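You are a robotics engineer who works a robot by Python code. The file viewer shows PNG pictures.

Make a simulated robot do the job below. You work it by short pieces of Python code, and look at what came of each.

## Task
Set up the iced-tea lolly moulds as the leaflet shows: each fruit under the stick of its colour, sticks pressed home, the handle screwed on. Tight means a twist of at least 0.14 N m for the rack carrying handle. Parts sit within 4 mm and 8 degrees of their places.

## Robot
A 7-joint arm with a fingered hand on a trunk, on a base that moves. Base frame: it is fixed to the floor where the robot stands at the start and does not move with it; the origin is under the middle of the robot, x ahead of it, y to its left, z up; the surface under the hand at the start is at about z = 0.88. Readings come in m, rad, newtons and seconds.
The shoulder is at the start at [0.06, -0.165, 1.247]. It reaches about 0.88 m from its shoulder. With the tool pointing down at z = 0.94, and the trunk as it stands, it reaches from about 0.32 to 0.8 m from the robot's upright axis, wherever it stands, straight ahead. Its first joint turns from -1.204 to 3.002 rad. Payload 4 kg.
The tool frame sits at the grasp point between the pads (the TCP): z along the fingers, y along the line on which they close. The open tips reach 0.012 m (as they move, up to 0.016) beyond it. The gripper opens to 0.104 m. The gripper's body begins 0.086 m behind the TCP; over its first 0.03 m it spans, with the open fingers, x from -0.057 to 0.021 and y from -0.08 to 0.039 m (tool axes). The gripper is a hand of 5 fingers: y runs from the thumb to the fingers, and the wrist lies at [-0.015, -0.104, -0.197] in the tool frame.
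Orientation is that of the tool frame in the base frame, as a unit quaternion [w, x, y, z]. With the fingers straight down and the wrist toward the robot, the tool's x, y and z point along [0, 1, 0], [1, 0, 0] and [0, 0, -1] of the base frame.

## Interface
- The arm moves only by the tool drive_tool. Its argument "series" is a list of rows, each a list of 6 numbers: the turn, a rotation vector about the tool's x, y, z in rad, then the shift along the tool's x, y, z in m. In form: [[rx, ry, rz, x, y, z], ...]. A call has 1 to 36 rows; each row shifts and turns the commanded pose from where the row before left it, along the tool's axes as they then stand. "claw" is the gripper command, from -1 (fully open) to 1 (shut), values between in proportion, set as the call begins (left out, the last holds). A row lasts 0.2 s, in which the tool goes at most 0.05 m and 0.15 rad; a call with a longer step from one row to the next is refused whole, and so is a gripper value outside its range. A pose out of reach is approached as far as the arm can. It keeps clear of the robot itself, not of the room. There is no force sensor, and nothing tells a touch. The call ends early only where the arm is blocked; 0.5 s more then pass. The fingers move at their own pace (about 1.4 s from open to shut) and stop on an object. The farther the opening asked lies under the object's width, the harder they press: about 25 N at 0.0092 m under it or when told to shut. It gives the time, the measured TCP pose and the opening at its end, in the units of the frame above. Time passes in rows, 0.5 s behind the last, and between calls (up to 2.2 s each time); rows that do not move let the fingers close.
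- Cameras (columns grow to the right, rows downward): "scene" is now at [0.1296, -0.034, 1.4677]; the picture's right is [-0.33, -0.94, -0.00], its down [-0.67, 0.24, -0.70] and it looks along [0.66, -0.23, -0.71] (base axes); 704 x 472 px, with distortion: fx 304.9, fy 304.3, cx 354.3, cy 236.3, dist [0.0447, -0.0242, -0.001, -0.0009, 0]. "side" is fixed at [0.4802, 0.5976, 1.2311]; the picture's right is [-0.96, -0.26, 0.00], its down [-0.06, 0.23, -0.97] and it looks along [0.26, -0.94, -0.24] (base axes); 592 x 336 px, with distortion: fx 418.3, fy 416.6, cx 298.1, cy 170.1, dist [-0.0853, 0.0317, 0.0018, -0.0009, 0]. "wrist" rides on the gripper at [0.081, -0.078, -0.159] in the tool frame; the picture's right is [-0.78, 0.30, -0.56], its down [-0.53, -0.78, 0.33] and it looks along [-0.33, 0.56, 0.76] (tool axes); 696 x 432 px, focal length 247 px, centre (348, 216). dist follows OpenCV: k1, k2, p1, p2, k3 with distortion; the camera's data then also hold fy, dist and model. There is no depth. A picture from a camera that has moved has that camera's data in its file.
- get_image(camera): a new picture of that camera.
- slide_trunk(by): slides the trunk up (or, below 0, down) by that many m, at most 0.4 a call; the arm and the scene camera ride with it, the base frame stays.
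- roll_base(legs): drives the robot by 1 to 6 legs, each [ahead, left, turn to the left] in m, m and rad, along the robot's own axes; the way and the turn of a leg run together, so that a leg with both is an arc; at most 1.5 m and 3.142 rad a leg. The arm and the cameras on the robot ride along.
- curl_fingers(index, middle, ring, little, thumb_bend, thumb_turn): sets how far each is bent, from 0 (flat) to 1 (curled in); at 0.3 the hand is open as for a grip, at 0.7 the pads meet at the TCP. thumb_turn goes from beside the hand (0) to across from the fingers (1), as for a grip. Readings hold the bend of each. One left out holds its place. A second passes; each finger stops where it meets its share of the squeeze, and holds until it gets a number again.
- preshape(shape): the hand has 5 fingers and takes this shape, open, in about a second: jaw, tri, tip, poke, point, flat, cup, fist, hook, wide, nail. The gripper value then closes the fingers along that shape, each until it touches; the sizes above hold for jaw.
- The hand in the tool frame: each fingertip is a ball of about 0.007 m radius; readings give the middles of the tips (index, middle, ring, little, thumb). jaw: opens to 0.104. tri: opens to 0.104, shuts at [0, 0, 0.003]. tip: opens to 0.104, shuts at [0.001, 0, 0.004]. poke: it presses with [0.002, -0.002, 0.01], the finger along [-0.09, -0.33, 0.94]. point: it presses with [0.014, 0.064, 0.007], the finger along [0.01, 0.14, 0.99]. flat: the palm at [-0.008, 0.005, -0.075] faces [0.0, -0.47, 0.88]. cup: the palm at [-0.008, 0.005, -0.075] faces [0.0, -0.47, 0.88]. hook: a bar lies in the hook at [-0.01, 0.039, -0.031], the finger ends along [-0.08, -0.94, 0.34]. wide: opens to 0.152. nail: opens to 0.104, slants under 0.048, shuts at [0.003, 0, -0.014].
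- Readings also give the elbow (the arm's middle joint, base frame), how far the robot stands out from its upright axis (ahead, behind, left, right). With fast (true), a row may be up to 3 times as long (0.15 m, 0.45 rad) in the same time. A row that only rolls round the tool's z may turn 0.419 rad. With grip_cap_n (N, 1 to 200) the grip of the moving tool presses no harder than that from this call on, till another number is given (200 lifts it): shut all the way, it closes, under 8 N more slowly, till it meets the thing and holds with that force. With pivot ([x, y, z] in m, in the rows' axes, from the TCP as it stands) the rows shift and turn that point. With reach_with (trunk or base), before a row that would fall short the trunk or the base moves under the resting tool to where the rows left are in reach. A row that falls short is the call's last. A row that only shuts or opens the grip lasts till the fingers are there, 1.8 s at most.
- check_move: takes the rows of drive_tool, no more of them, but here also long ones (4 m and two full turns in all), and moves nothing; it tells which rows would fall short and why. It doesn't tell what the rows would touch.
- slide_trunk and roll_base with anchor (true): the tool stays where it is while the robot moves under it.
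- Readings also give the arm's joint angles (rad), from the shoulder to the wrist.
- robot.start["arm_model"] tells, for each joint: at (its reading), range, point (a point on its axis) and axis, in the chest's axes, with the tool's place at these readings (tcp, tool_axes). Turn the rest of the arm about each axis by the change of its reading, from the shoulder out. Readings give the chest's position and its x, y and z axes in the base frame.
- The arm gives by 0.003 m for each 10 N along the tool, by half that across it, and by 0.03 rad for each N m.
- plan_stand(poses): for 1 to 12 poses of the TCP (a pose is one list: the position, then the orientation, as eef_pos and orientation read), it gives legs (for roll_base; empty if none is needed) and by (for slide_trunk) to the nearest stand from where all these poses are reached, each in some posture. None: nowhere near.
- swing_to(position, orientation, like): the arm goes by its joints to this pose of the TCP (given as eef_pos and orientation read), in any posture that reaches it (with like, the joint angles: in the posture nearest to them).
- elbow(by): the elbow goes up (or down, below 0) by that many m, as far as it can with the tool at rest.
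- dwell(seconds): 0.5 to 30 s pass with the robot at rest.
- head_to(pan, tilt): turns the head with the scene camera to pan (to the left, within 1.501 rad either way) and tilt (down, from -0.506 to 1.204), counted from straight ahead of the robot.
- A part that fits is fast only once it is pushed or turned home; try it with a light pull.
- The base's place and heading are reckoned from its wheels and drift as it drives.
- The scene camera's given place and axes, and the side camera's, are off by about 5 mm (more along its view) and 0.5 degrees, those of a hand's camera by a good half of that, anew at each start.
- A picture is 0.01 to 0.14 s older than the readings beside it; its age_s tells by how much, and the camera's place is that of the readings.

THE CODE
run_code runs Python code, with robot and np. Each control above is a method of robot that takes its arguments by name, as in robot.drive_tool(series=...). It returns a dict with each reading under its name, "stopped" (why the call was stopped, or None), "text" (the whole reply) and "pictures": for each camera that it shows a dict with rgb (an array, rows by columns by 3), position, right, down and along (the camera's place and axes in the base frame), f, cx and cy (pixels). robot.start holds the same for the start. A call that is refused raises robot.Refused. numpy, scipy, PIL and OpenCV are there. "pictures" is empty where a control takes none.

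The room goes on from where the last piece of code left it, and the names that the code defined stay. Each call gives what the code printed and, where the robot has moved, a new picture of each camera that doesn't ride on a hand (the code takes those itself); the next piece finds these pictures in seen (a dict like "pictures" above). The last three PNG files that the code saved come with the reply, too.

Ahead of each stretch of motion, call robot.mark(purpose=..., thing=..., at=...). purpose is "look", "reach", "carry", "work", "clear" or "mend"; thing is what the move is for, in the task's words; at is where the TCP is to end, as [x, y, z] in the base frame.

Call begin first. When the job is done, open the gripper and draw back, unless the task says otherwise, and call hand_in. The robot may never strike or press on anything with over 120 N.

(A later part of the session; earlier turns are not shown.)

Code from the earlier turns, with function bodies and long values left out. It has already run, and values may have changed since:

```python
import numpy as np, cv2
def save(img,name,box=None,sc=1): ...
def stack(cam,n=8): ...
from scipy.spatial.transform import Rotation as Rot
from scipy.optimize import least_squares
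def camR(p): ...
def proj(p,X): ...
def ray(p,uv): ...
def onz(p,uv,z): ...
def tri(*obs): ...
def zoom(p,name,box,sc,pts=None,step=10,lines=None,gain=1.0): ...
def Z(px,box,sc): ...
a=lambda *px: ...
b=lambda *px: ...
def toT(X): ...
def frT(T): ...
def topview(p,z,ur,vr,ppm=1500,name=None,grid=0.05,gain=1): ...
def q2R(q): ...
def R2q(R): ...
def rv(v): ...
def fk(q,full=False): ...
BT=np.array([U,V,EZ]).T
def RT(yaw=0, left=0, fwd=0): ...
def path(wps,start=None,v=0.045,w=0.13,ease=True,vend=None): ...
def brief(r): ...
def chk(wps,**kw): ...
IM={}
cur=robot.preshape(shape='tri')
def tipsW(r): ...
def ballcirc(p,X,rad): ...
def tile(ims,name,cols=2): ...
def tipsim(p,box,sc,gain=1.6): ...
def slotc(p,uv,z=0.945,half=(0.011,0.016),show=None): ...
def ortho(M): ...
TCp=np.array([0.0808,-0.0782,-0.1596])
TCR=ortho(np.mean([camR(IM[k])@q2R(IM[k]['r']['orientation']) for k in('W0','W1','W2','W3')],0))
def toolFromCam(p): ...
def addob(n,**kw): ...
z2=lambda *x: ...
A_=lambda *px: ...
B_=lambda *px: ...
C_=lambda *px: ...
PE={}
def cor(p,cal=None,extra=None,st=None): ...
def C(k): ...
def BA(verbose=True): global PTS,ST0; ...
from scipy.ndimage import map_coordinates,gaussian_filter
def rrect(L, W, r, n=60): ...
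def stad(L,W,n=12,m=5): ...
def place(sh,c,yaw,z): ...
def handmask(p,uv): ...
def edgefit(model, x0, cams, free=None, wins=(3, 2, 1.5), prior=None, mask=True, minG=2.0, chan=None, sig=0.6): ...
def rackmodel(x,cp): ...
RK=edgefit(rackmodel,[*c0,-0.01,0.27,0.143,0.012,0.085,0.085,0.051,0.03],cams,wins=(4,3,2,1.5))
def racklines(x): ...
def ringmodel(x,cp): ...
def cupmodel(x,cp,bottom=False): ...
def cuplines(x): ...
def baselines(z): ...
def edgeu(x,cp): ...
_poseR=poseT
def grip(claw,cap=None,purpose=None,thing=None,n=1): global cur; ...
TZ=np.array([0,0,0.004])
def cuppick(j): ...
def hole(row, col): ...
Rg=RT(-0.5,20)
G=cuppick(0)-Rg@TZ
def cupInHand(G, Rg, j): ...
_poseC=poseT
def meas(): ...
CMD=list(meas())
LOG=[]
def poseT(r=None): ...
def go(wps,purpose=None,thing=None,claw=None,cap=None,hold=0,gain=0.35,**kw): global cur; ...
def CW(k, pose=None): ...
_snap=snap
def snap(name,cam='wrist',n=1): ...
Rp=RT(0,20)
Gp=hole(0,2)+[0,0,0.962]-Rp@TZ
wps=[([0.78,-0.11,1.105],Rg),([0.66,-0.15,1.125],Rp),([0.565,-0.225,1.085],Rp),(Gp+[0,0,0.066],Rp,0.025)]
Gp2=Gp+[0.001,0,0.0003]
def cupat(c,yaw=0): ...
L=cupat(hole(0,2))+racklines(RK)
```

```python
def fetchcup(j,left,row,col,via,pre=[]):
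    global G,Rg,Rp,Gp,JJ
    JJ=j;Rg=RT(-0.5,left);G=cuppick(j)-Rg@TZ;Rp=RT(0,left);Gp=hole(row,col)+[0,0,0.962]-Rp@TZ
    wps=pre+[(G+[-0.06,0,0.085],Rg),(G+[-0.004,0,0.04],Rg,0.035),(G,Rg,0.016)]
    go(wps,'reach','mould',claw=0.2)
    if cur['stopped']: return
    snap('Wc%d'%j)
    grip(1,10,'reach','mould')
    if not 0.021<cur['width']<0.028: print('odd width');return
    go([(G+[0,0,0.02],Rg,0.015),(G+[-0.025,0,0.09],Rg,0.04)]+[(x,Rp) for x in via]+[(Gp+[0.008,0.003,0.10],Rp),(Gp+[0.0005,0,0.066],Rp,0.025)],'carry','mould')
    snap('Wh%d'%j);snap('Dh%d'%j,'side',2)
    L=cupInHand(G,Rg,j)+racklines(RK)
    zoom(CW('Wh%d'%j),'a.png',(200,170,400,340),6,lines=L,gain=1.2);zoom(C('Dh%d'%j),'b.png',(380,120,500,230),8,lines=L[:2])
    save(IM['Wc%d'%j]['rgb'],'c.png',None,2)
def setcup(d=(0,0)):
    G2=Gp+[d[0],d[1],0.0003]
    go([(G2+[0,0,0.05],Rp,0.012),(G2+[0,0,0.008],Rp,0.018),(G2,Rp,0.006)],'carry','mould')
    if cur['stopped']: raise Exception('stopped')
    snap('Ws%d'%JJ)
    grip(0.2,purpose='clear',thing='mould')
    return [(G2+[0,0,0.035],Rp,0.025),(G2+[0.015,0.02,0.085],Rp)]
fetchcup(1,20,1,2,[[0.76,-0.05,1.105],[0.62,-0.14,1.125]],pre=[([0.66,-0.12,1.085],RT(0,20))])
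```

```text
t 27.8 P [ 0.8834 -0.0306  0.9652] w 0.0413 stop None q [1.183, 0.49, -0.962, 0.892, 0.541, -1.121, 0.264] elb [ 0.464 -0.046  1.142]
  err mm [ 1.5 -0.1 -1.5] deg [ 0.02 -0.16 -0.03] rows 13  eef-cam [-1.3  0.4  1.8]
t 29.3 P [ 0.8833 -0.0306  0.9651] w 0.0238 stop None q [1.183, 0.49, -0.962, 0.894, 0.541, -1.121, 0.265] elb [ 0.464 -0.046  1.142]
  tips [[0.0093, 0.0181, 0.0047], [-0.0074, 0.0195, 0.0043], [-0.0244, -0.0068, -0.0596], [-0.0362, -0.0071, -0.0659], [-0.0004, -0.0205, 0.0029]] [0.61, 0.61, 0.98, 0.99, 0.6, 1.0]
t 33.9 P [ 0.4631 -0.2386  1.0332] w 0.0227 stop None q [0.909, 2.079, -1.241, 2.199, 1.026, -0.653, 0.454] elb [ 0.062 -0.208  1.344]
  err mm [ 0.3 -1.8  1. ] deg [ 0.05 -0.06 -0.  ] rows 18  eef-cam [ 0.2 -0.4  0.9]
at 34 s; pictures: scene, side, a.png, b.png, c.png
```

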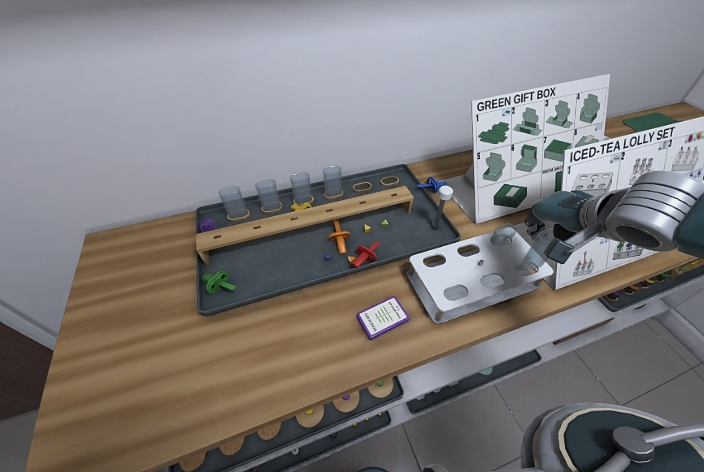

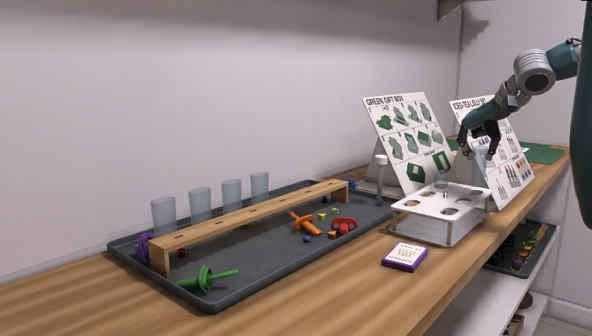

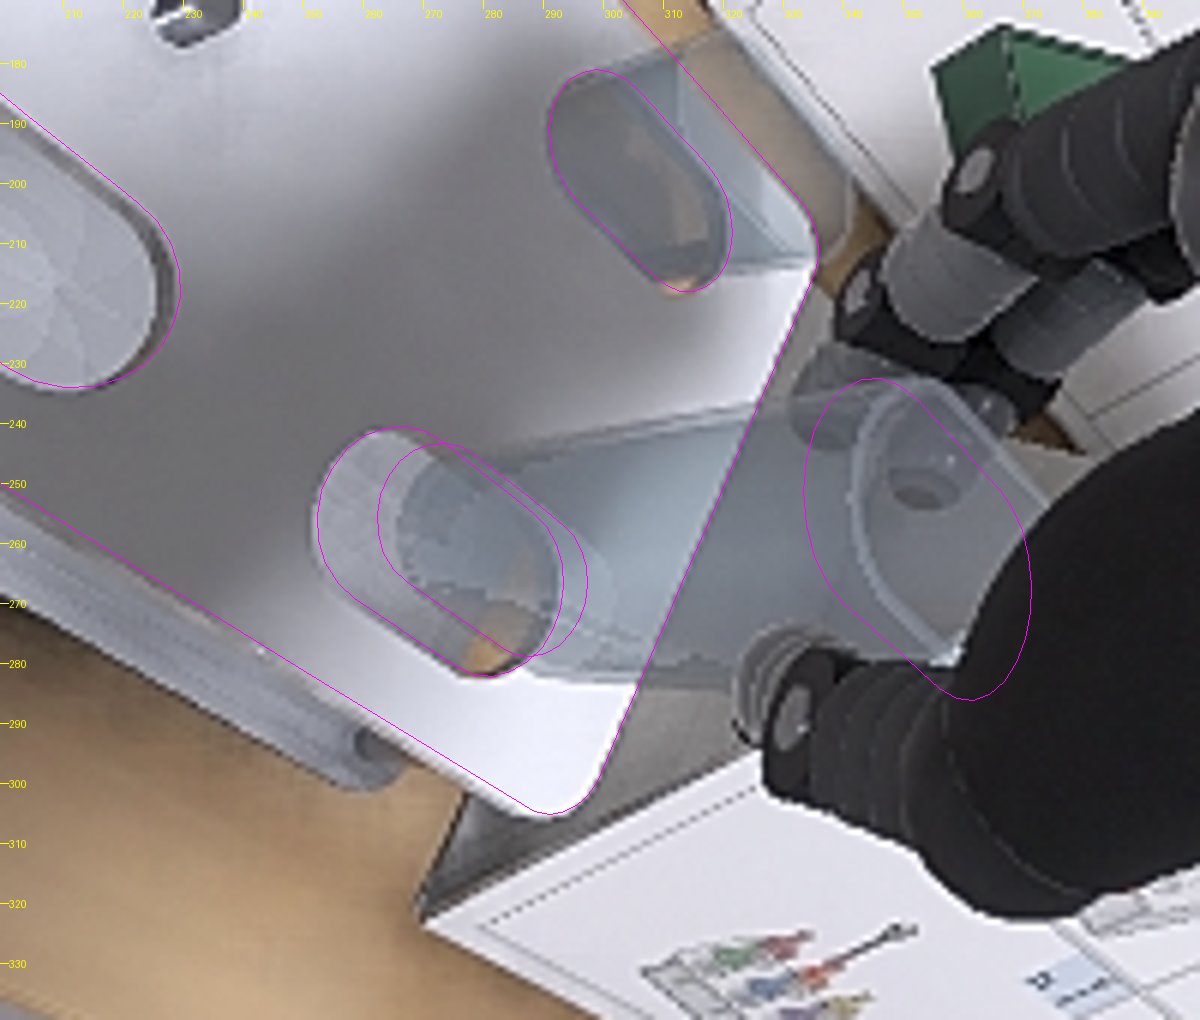

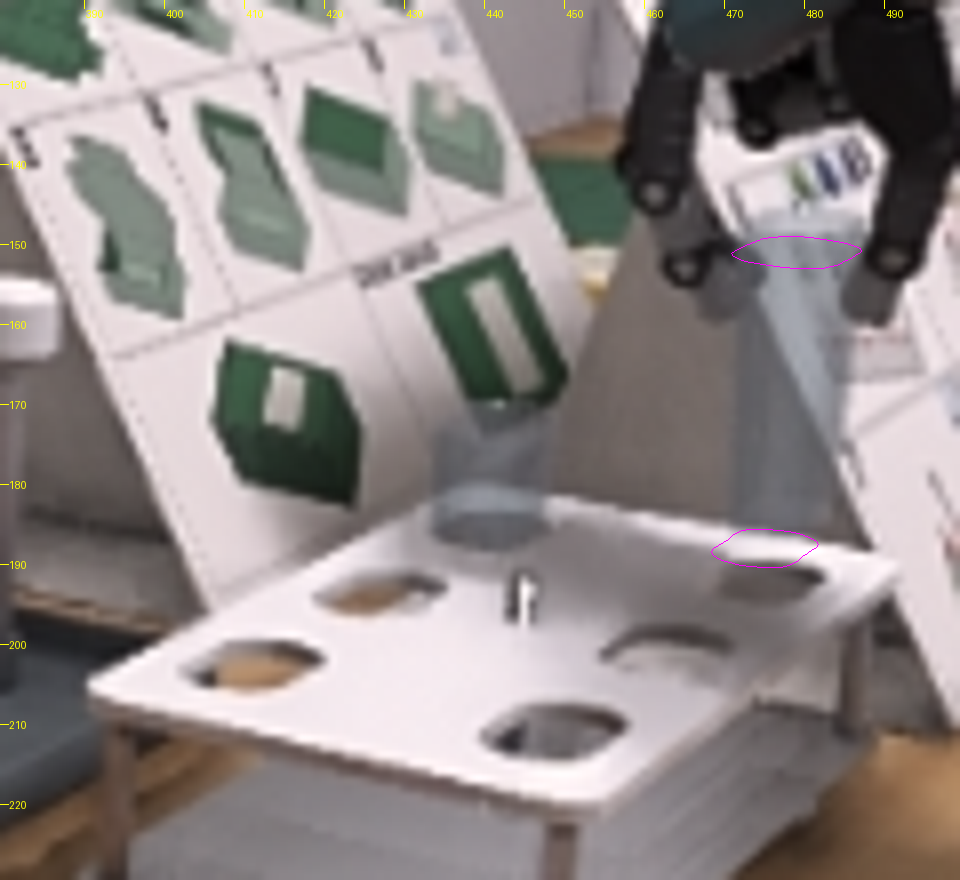

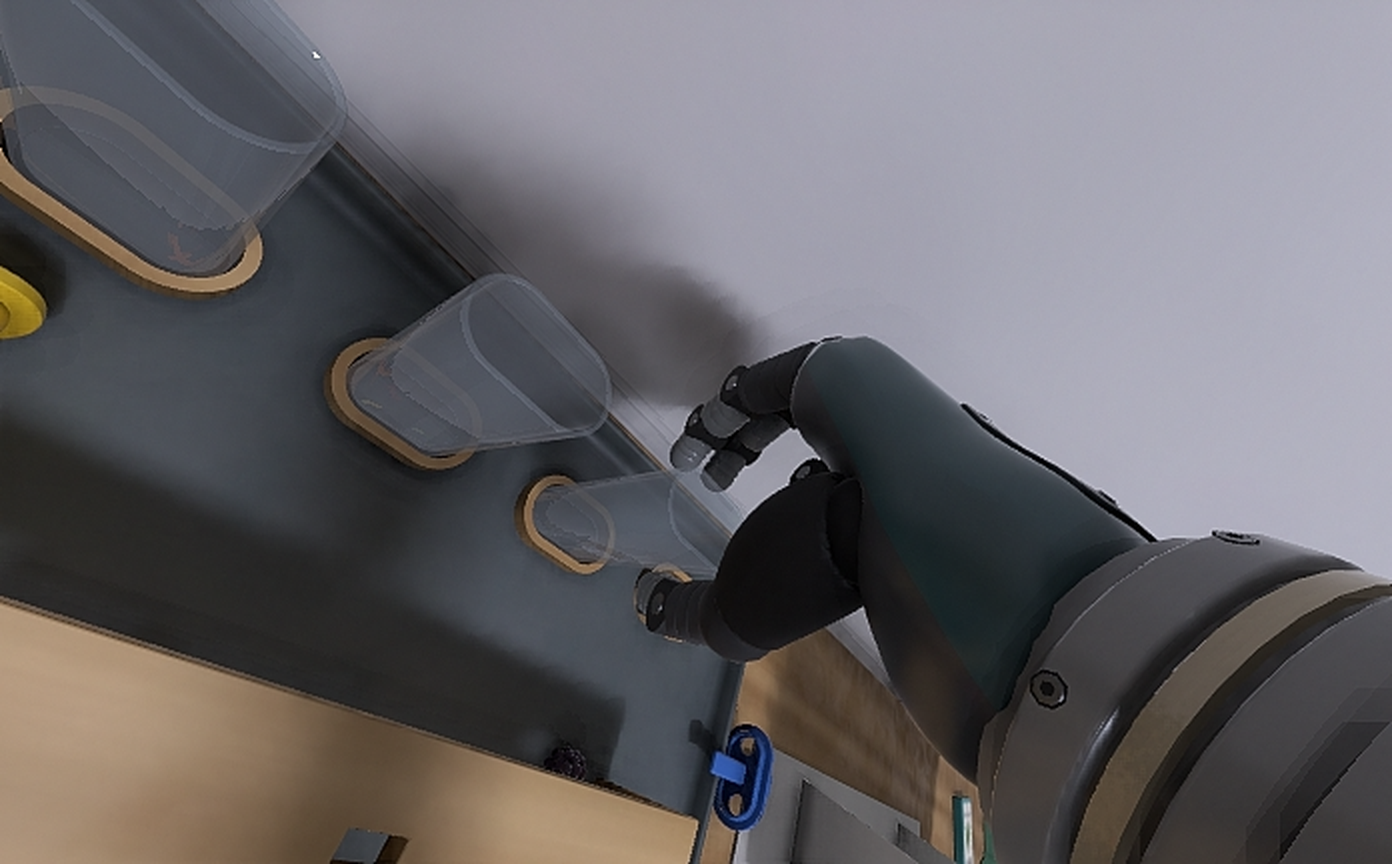

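```python
def edgefit(model,x0,cams,free=None,wins=(3,2,1.5),prior=None,mask=True,minG=2.0,chan=None,sig=0.6,show=None,xp=None):
    x=np.array(x0,float);free=list(range(len(x))) if free is None else free;xp=np.array(x0 if xp is None else xp,float)
    G=[gaussian_filter((chan(p['rgb'].astype(float)) if chan else p['rgb'].astype(float).mean(2)),sig) for p in cams]
    for w in wins:
        data=[]
        for p,g in zip(cams,G):
            cp=toT(p['position']);m=model(x,cp);X,N,use,pol=m[:4];Xb=frT(X);uv=proj(p,Xb)
            tg=m[4] if len(m)>4 else np.cross(N,[0,0,1.])
            t2=proj(p,frT(X+1e-4*tg))-uv;n2=np.c_[t2[:,1],-t2[:,0]];n2/=np.linalg.norm(n2,axis=1,keepdims=True)+1e-12
            n2*=np.sign(((proj(p,frT(X+1e-4*N))-uv)*n2).sum(1))[:,None]
            H_,W_=g.shape;use=use&(uv[:,0]>4)&(uv[:,0]<W_-5)&(uv[:,1]>4)&(uv[:,1]<H_-5)&((Xb-p['position'])@p['along']>0.02)
            if callable(mask): use=use&mask(p,uv)
            elif mask: use=use&handmask(p,uv)
            sN=np.arange(-w,w+.01,0.1);q=uv[:,None]+sN[None,:,None]*n2[:,None]
            smp=lambda q:map_coordinates(g,[q[...,1],q[...,0]],order=3,mode='nearest',prefilter=False)
            gr=smp(q+.5*n2[:,None])-smp(q-.5*n2[:,None]);pol=np.broadcast_to(pol,len(X))[:,None]
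            gr=np.where(pol==0,np.abs(gr),gr*pol);j=gr.argmax(1);use=use&(j>0)&(j<len(sN)-1)&(gr.max(1)>minG)
            data.append((p,cp,use,n2,uv+sN[j][:,None]*n2))
        def f(y):
            xx=x.copy();xx[free]=y
            r=[((proj(p,frT(model(xx,cp)[0]))-tq)*n2).sum(1)[use] for p,cp,use,n2,tq in data]
            if prior is not None: r.append(((xx-xp)/prior)[free]*0.4)
            return np.concatenate(r)
        o=least_squares(f,x[free],loss='cauchy',f_scale=0.4,x_scale=0.001);x[free]=o.x
    print('n',[int(d[2].sum()) for d in data],'med',np.median(np.abs(o.fun)).round(2))
    return x
CL,CWd,CD,CH=0.051,0.0292,0.006,0.089
def cup3(x,cp):
    # x: centre of rim, rotvec
    Q=rv(x[3:6]);c=x[:3];cl=Q.T@(cp-c);Ps=[];Ns=[];Ts=[];us=[]
    a,n=stad(CL,CWd);b,_=stad(CL-CD,CWd-CD);n=np.c_[n,np.zeros(len(n))];t=np.cross(n,[0,0,1.])
    A=np.c_[a,np.zeros(len(a))];B=np.c_[b,np.full(len(b),-CH)]
    Ps+=[A,B];Ns+=[n,n];Ts+=[t,t];us+=[((A-cl)*n).sum(1)>0,((B-cl)*n).sum(1)<0]
    for sg in(1,-1):
        ph=np.linspace(0,2*np.pi,720,endpoint=False);nn=np.c_[np.cos(ph),np.sin(ph),0*ph]
        top=nn*CWd/2+np.outer(np.sign(nn[:,1]),[0,(CL-CWd)/2,0]);ns=nn+[0,0,-CD/2/CH];fv=((top-cl)*ns).sum(1)
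        k=np.nonzero((sg*fv>0)&(sg*np.roll(fv,-1)<=0))[0];k=k[0] if len(k) else 0
        bot=top[k]-nn[k]*CD/2-[0,0,CH];ss=np.linspace(0.05,0.97,24)[:,None]
        Ps.append(top[k]*(1-ss)+bot*ss);Ns.append(np.tile(nn[k],(24,1)));Ts.append(np.tile(bot-top[k],(24,1)));us.append(np.ones(24,bool))
    return np.vstack(Ps)@Q.T+c,np.vstack(Ns)@Q.T,np.concatenate(us),0,np.vstack(Ts)@Q.T
def cup3lines(x,p):
    X=frT(cup3(x,toT(p['position']))[0]);n=34;return [np.r_[X[:n],X[:1]],np.r_[X[n:2*n],X[n:n+1]],X[2*n:2*n+24],X[2*n+24:]]
def thumbmask(p,uv):
    if p['cam']!='wrist': return np.ones(len(uv),bool)
    poly=np.array([(318,272),(356,276),(368,248),(400,232),(440,230),(440,330),(318,330)],np.float32)
    return np.array([cv2.pointPolygonTest(poly,(float(u),float(v)),False)<0 for u,v in uv])
def fitcup(wk,dk,dz=(0,)):
    P,R=IM[wk]['pose'];c0=P+R@Rg.T@(np.r_[cuppick(JJ)[:2],0.977]-G);cams=[CW(wk),C(dk)]
    for d in dz:
        x=edgefit(cup3,np.r_[c0+[-0.0005,0,d],0,0,0],cams,wins=(4,3,2,1.5),mask=thumbmask,minG=1.0,prior=np.array([.001,.003,.01,.04,.04,.03]))
        print('rim-nominal mm',((x[:3]-c0)*1000).round(1),'foot',((x[:3]+rv(x[3:])@[0,0,-CH]-c0+[0,0,CH])*1000).round(1),'deg',np.degrees(x[3:]).round(1))
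    zoom(cams[0],'a.png',(200,170,400,340),6,lines=cup3lines(x,cams[0])+racklines(RK),gain=1.2);zoom(cams[1],'b.png',(380,120,500,230),8,lines=cup3lines(x,cams[1]))
    return x
snap('Wh1b');snap('Dh1b','side',2)
x=fitcup('Wh1b','Dh1b',(0.006,0.009))
```

```text
n [55, 65] med 0.28
rim-nominal mm [-3.   3.9  9.8] foot [-4.2  2.1  9.8] deg [-1.2  0.8 -0.6]
n [55, 65] med 0.25
rim-nominal mm [-3.   3.9  9.8] foot [-4.2  2.2  9.8] deg [-1.1  0.8 -0.8]
at 34 s; pictures: a.png, b.png
```

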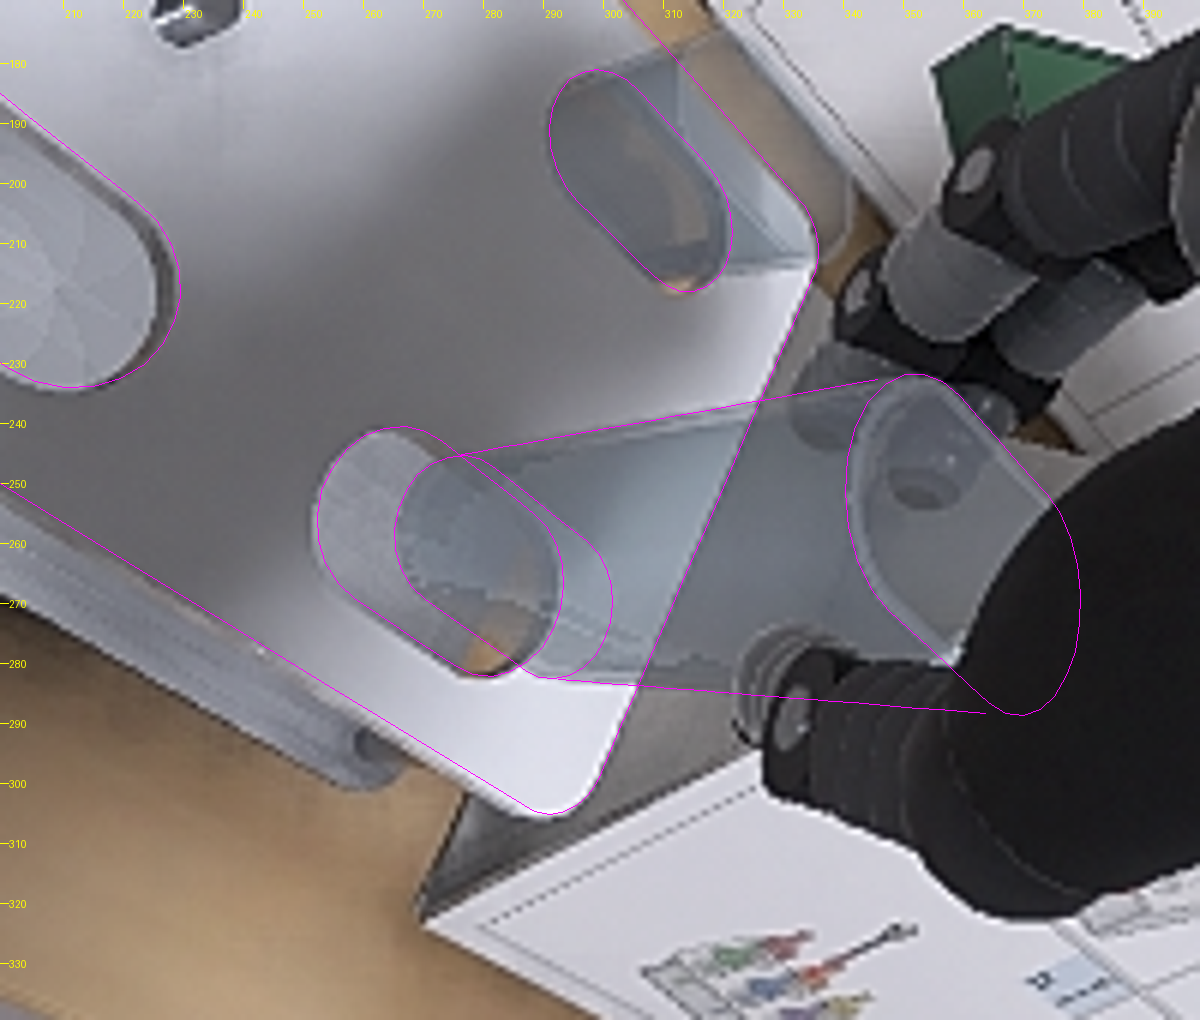

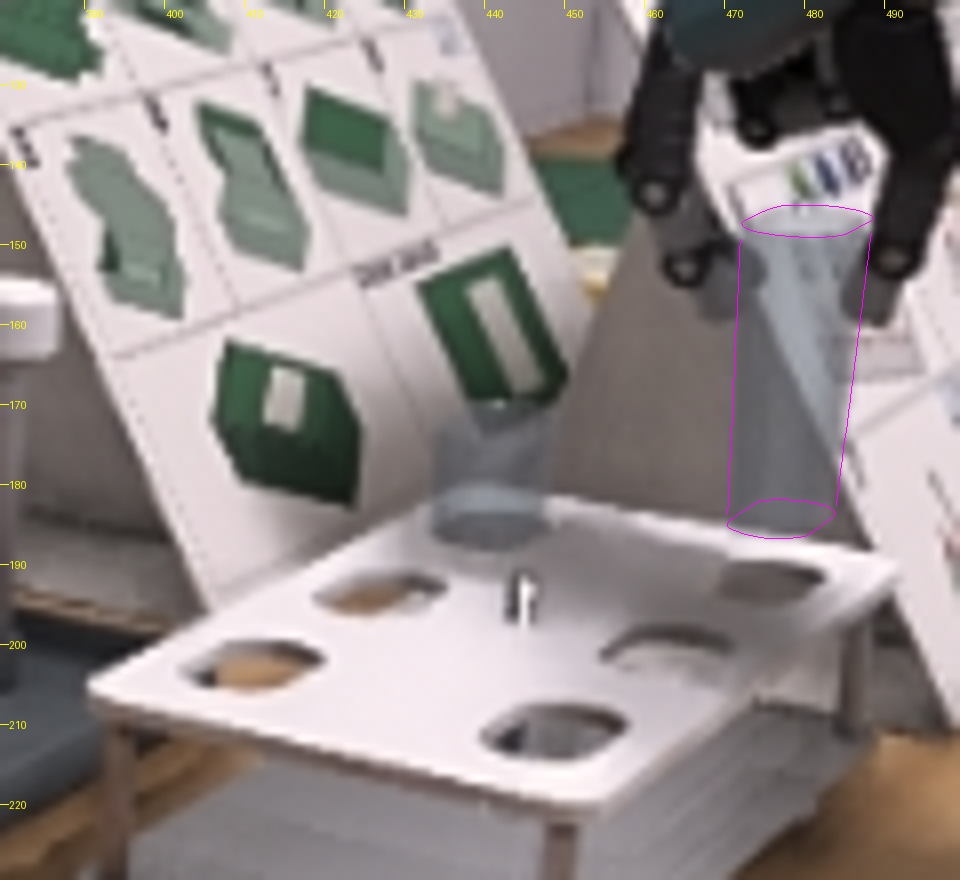

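```python
print(cur['fingertips'])
def tipmid(r):
    t=np.array(r['fingertips']);return ((t[0]+t[1])/2+t[4])/2
def fitcupW(wk,dz=0.0,draw=True):
    P,R=IM[wk]['pose'];c0=P+R@Rg.T@(np.r_[cuppick(JJ)[:2],0.977]-G);cam=CW(wk)
    x=edgefit(cup3,np.r_[c0+[tipmid(IM[wk]['r'])[1],0,0]-R[:,2]*dz,0,0,0],[cam],wins=(4,3,2,1.5),mask=thumbmask,minG=1.0,prior=np.array([.0004,.002,.006,.02,.03,.02]))
    foot=x[:3]+rv(x[3:])@[0,0,-CH]-c0+[0,0,CH]
    print('rim-nominal mm',((x[:3]-c0)*1000).round(1),'foot',(foot*1000).round(1),'deg',np.degrees(x[3:]).round(1))
    if draw: zoom(cam,'a.png',(200,170,400,340),6,lines=cup3lines(x,cam)+racklines(RK),gain=1.2)
    return x[:3]-c0,foot,x[3:]
_G,_J=G,JJ;G=cuppick(0)-Rg@TZ;JJ=0;fitcupW('W7');G,JJ=_G,_J
o=fitcupW('Wh1b',0.009)
P,R=IM['Wh1b']['pose'];T=frT(P+np.array(cur['fingertips'])@R.T)
zoom(C('Dh1b'),'b.png',(450,125,510,200),12,lines=[ballcirc(C('Dh1b'),t,0.007) for t in T[[0,1,4]]]+racklines(RK),gain=1.3)
```

```text
[[0.0093, 0.0181, 0.0047], [-0.0089, 0.0176, 0.0038], [-0.0252, -0.0057, -0.0648], [-0.0373, -0.0061, -0.0706], [-0.0004, -0.0205, 0.0029]]
n [54] med 0.16
rim-nominal mm [-0.6 -1.8 -0.4] foot [ 0.2 -1.3 -0.4] deg [ 0.3 -0.5 -3.2]
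n [53] med 0.18
rim-nominal mm [-1.7  2.   8.1] foot [-3.7  1.5  8.1] deg [-0.4  1.3 -2. ]
at 34 s; pictures: a.png, b.png
```

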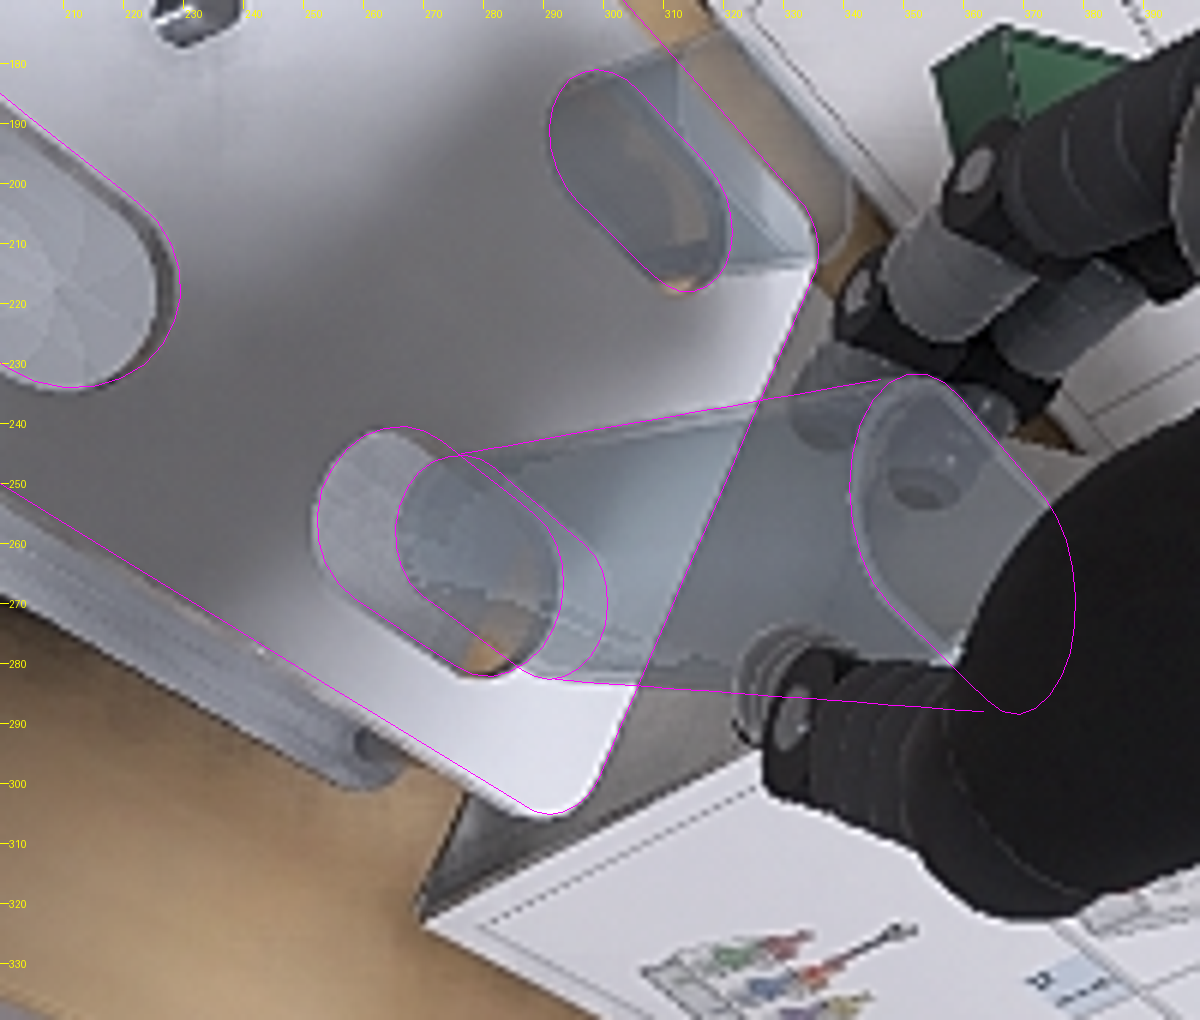

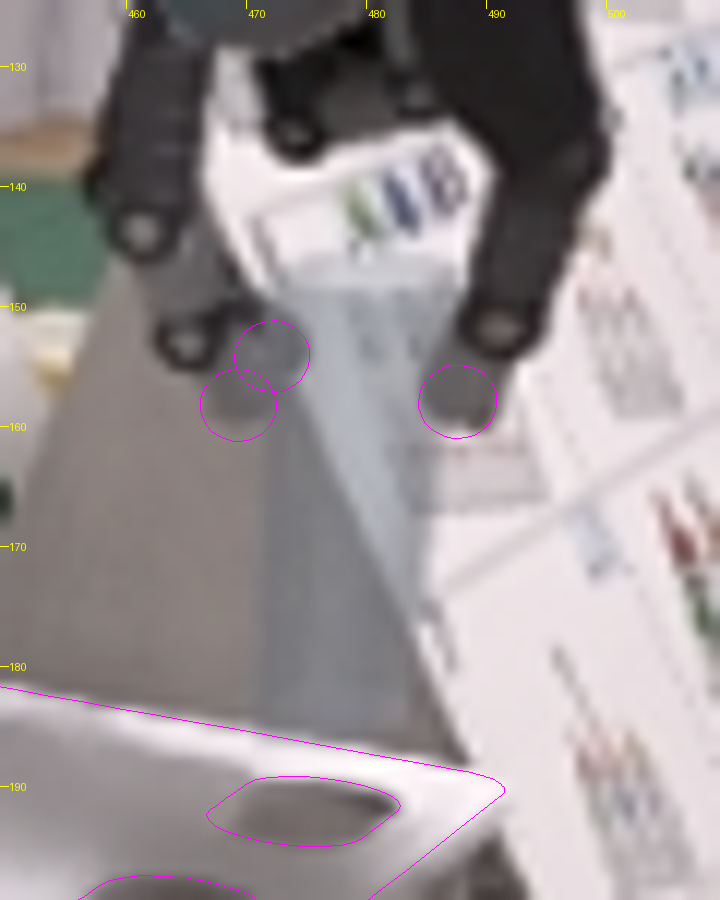

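```python
def setcup(d=(0,0,0)):
    G2=Gp+[d[0],d[1],d[2]+0.0003]
    go([(G2+[0,0,0.056],Rp,0.012),(G2+[0,0,0.008],Rp,0.018),(G2,Rp,0.006)],'carry','mould')
    if cur['stopped']: raise Exception('stopped')
    snap('Ws%d'%JJ)
    grip(0.22,purpose='clear',thing='mould')
    snap('Wr%d'%JJ)
    return [(G2+[0,0,0.04],Rp,0.025),(G2+[0.015,0.02,0.09],Rp)]
def fetchcup(j,left,row,col,via,pre=[],cap=6):
    global G,Rg,Rp,Gp,JJ
    JJ=j;Rg=RT(-0.5,left);G=cuppick(j)-Rg@TZ;Rp=RT(0,left);Gp=hole(row,col)+[0,0,0.962]-Rp@TZ
    wps=pre+[(G+[-0.06,0,0.085],Rg),(G+[-0.004,0,0.04],Rg,0.035),(G+[-0.0007,0,0.0005],Rg,0.016)]
    go(wps,'reach','mould',claw=0.22)
    if cur['stopped']: return
    snap('Wc%d'%j)
    grip(1,cap,'reach','mould')
    snap('Wg%d'%j);fitcupW('Wg%d'%j,draw=False)
    if not 0.021<cur['width']<0.0295: print('odd width');return
    go([(G+[0,0,0.02],Rg,0.015),(G+[-0.025,0,0.09],Rg,0.04)]+[(x,Rp) for x in via]+[(Gp+[0.008,0.003,0.10],Rp),(Gp+[0.0005,0,0.066],Rp,0.025)],'carry','mould')
    snap('Wh%d'%j);snap('Dh%d'%j,'side',2);print(cur['fingertips'])
    fitcupW('Wh%d'%j,0.002)
    zoom(C('Dh%d'%j),'b.png',(380,120,500,230),8,lines=cupInHand(G,Rg,j))
    save(IM['Wc%d'%j]['rgb'],'c.png',None,2)
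pre=setcup((0.003,-0.002,-0.0055))
fetchcup(2,5,0,1,[[0.76,0.01,1.095],[0.62,-0.10,1.10]],pre=pre+[([0.62,-0.09,1.09],RT(0,12))])
```

```text
t 35.6 P [ 0.4647 -0.2372  0.961 ] w 0.0227 stop None q [0.946, 1.962, -1.466, 2.15, 0.693, -0.59, 0.686] elb [ 0.084 -0.221  1.312]
  err mm [-0.4  1.8 -0. ] deg [ 0.09 -0.03  0.08] rows 7  eef-cam [-0.2 -0.8  0.9]
t 37.3 P [ 0.4647 -0.2373  0.9613] w 0.0394 stop None q [0.946, 1.962, -1.464, 2.152, 0.695, -0.592, 0.686] elb [ 0.086 -0.223  1.316]
  tips [[0.0092, 0.0267, 0.0041], [-0.008, 0.0272, 0.0047], [-0.0248, -0.0076, -0.0561], [-0.0367, -0.0083, -0.0626], [-0.0004, -0.0281, 0.0032]] [0.54, 0.54, 0.96, 0.96, 0.55, 1.0]
t 42.2 P [0.8822 0.0552 0.9652] w 0.0397 stop None q [1.199, 0.456, -0.998, 0.932, 0.742, -1.105, 0.394] elb [ 0.468 -0.034  1.145]
  err mm [-0.6 -0.9 -0.9] deg [-0.27  0.28 -0.01] rows 19  eef-cam [ 0.5  0.6 -0.9]
t 43.7 P [0.8822 0.0552 0.965 ] w 0.0244 stop None q [1.199, 0.456, -0.998, 0.932, 0.742, -1.105, 0.394] elb [ 0.468 -0.034  1.145]
  tips [[0.0094, 0.0184, 0.004], [-0.0097, 0.0185, 0.0039], [-0.0254, -0.0071, -0.0595], [-0.036, -0.0065, -0.0676], [-0.0002, -0.0202, 0.003]] [0.6, 0.61, 0.98, 1.0, 0.6, 1.0]
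n [48] med 0.17
rim-nominal mm [-14.5  11.8  21.7] foot [-7.4  7.8 22.1] deg [-2.4 -4.7 -2.7]
t 47.9 P [ 0.5473 -0.1522  1.0303] w 0.0219 stop None q [0.824, 1.785, -0.99, 2.098, 1.229, -0.813, 0.517] elb [ 0.141 -0.235  1.294]
  err mm [ 0.6  1.1 -1.8] deg [ 0.04  0.12 -0.11] rows 15  eef-cam [-0.1 -0.1  0.2]
[[0.0077, 0.0189, 0.0048], [-0.0097, 0.0185, 0.0039], [-0.026, -0.0038, -0.0664], [-0.037, -0.0056, -0.0709], [0.0007, -0.0198, 0.0033]]
n [49] med 0.13
rim-nominal mm [-3.6  3.   3.9] foot [1.  0.9 4.1] deg [-1.3 -3.  -1.7]
at 48 s; pictures: scene, side, a.png, b.png, c.png
```

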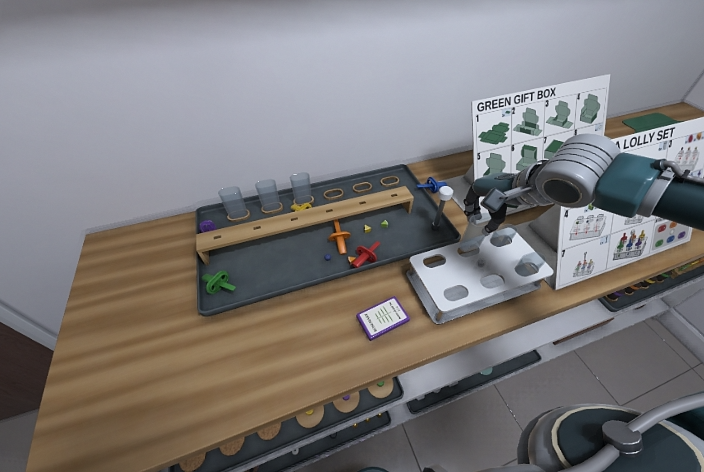

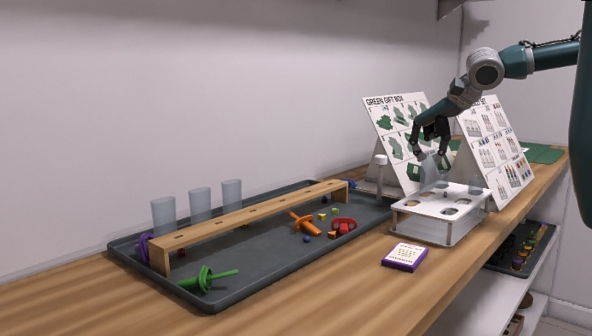

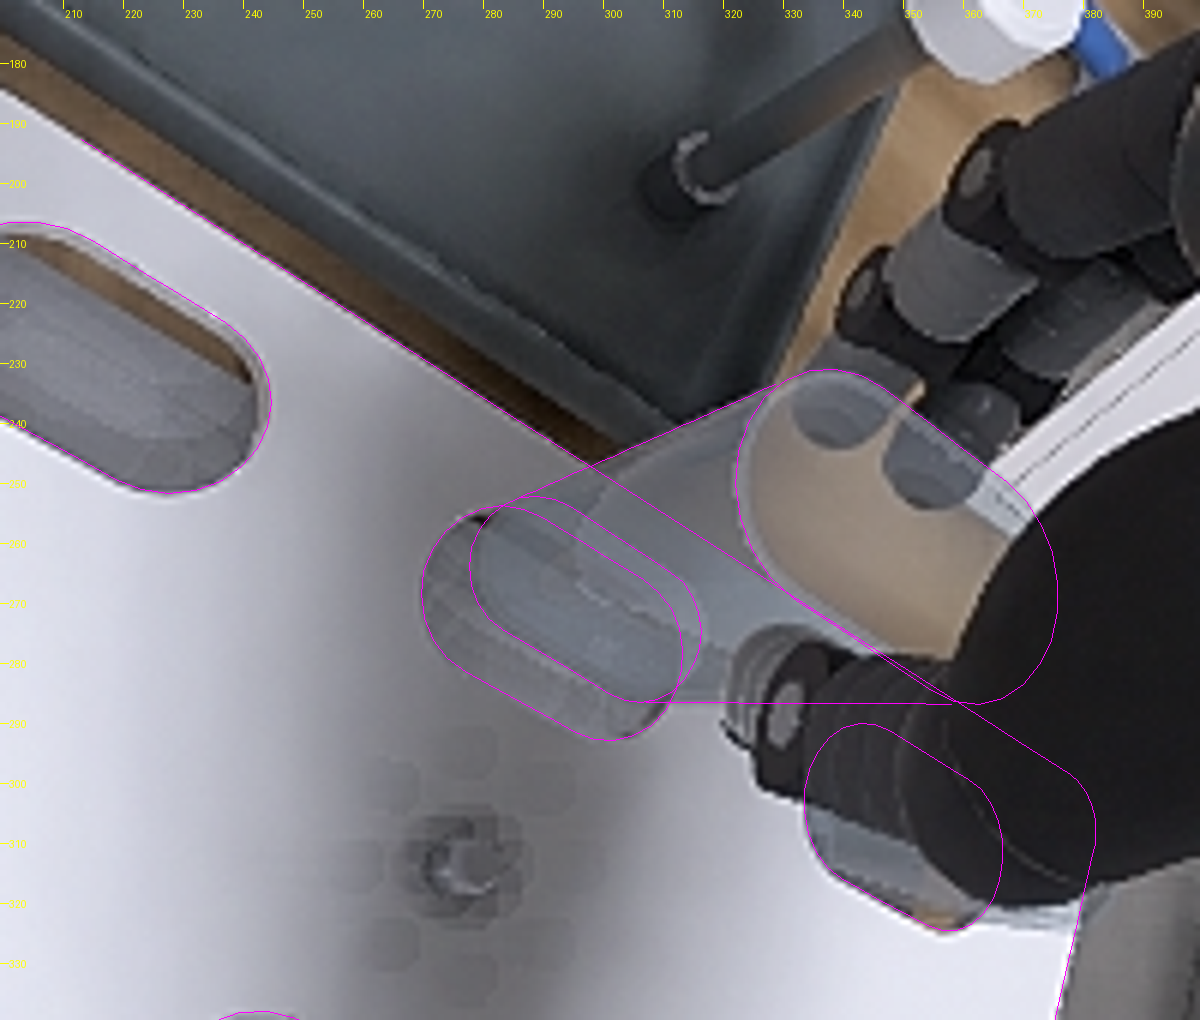

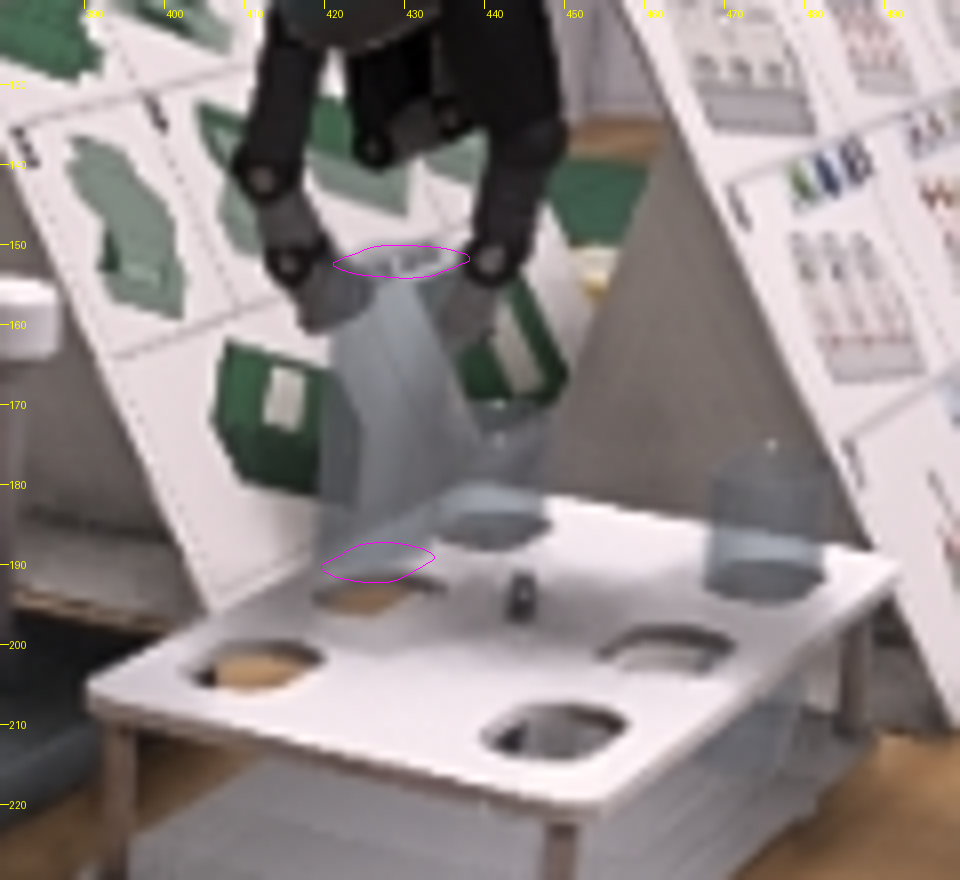

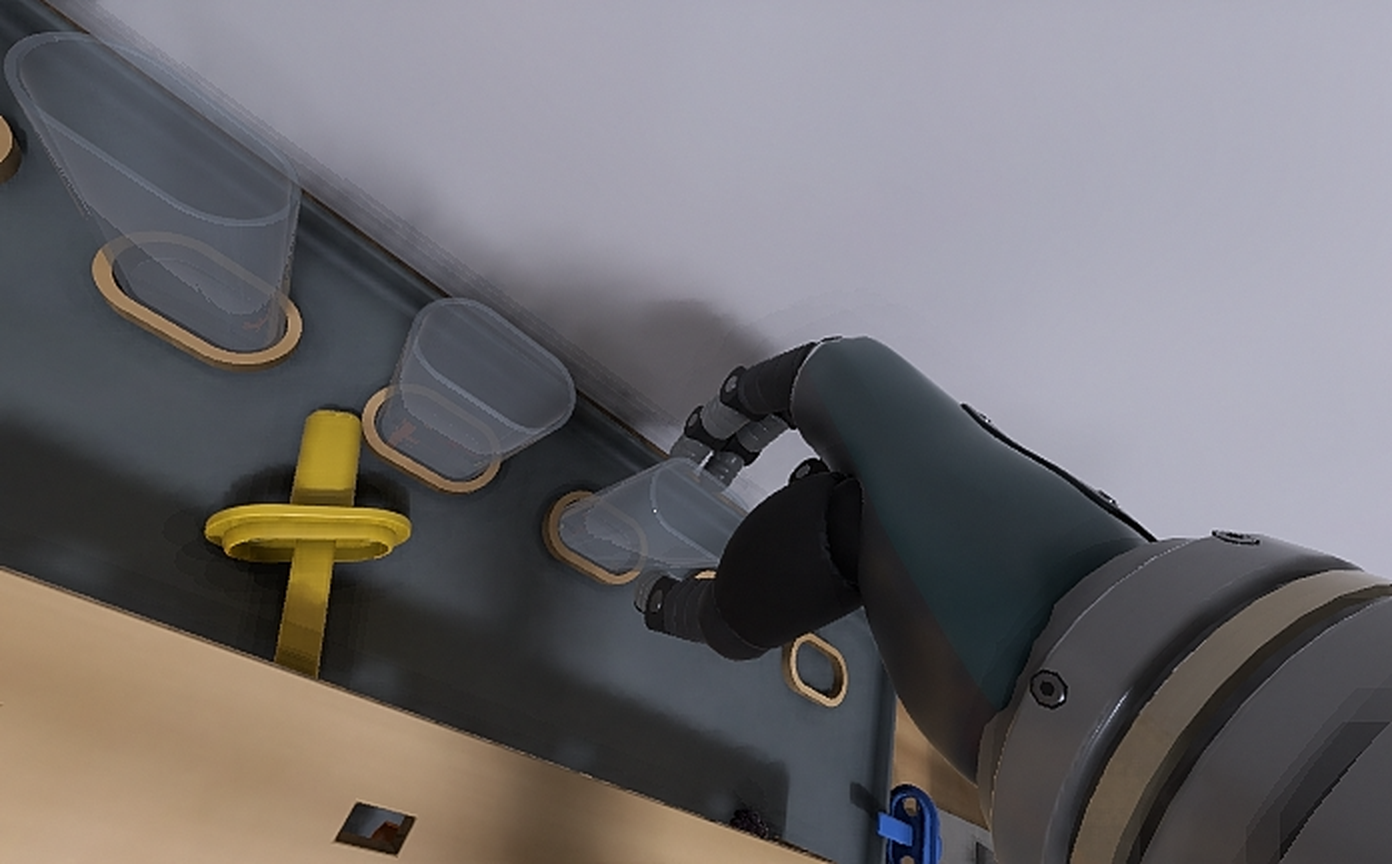

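```python
def edgefit(model,x0,cams,free=None,wins=(3,2,1.5),prior=None,mask=True,minG=2.0,chan=None,sig=0.6,xp=None,pw=1.0,extra=None,quiet=False):
    x=np.array(x0,float);free=list(range(len(x))) if free is None else free;xp=np.array(x0 if xp is None else xp,float)
    G=[gaussian_filter((chan(p['rgb'].astype(float)) if chan else p['rgb'].astype(float).mean(2)),sig) for p in cams]
    for w in wins:
        data=[]
        for p,g in zip(cams,G):
            cp=toT(p['position']);m=model(x,cp);X,N,use,pol=m[:4];Xb=frT(X);uv=proj(p,Xb)
            tg=m[4] if len(m)>4 else np.cross(N,[0,0,1.])
            t2=proj(p,frT(X+1e-4*tg))-uv;n2=np.c_[t2[:,1],-t2[:,0]];n2/=np.linalg.norm(n2,axis=1,keepdims=True)+1e-12
            n2*=np.sign(((proj(p,frT(X+1e-4*N))-uv)*n2).sum(1))[:,None]
            H_,W_=g.shape;use=use&(uv[:,0]>4)&(uv[:,0]<W_-5)&(uv[:,1]>4)&(uv[:,1]<H_-5)&((Xb-p['position'])@p['along']>0.02)
            if callable(mask): use=use&mask(p,uv)
            elif mask: use=use&handmask(p,uv)
            sN=np.arange(-w,w+.01,0.1);q=uv[:,None]+sN[None,:,None]*n2[:,None]
            smp=lambda q:map_coordinates(g,[q[...,1],q[...,0]],order=3,mode='nearest',prefilter=False)
            gr=smp(q+.5*n2[:,None])-smp(q-.5*n2[:,None]);pol=np.broadcast_to(pol,len(X))[:,None]
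            gr=np.where(pol==0,np.abs(gr),gr*pol);j=gr.argmax(1);use=use&(j>0)&(j<len(sN)-1)&(gr.max(1)>minG)
            data.append((p,cp,use,n2,uv+sN[j][:,None]*n2))
        nd=sum(int(d[2].sum()) for d in data)
        def f(y):
            xx=x.copy();xx[free]=y
            r=np.concatenate([((proj(p,frT(model(xx,cp)[0]))-tq)*n2).sum(1)[use] for p,cp,use,n2,tq in data]);fs=0.25*w
            r=[np.sign(r)*fs*np.sqrt(np.log1p((r/fs)**2))]
            if prior is not None: r.append(((xx-xp)/prior)[free]*pw)
            if extra is not None: r.append(extra(xx))
            return np.concatenate(r)
        o=least_squares(f,x[free],x_scale=0.001,max_nfev=30);x[free]=o.x
    if not quiet: print('n',[int(d[2].sum()) for d in data],'med',np.median(np.abs(o.fun[:nd])).round(2))
    return x
fitcupW('Wg2',draw=False);o=fitcupW('Wh2',0.002);x=fitcup('Wh2','Dh2')
```

```text
n [52] med 0.19
rim-nominal mm [-0.9  1.   1.7] foot [-0.7  2.5  1.7] deg [ 0.9 -0.1  0.1]
n [49] med 0.17
rim-nominal mm [-0.5  0.6 -0.2] foot [ 2.1  0.1 -0.2] deg [-0.3 -1.7 -0.4]
n [50, 56] med 0.25
rim-nominal mm [-1.   1.   0.5] foot [2.  0.1 0.6] deg [-0.5 -1.9 -0.9]
at 48 s; pictures: a.png, b.png
```

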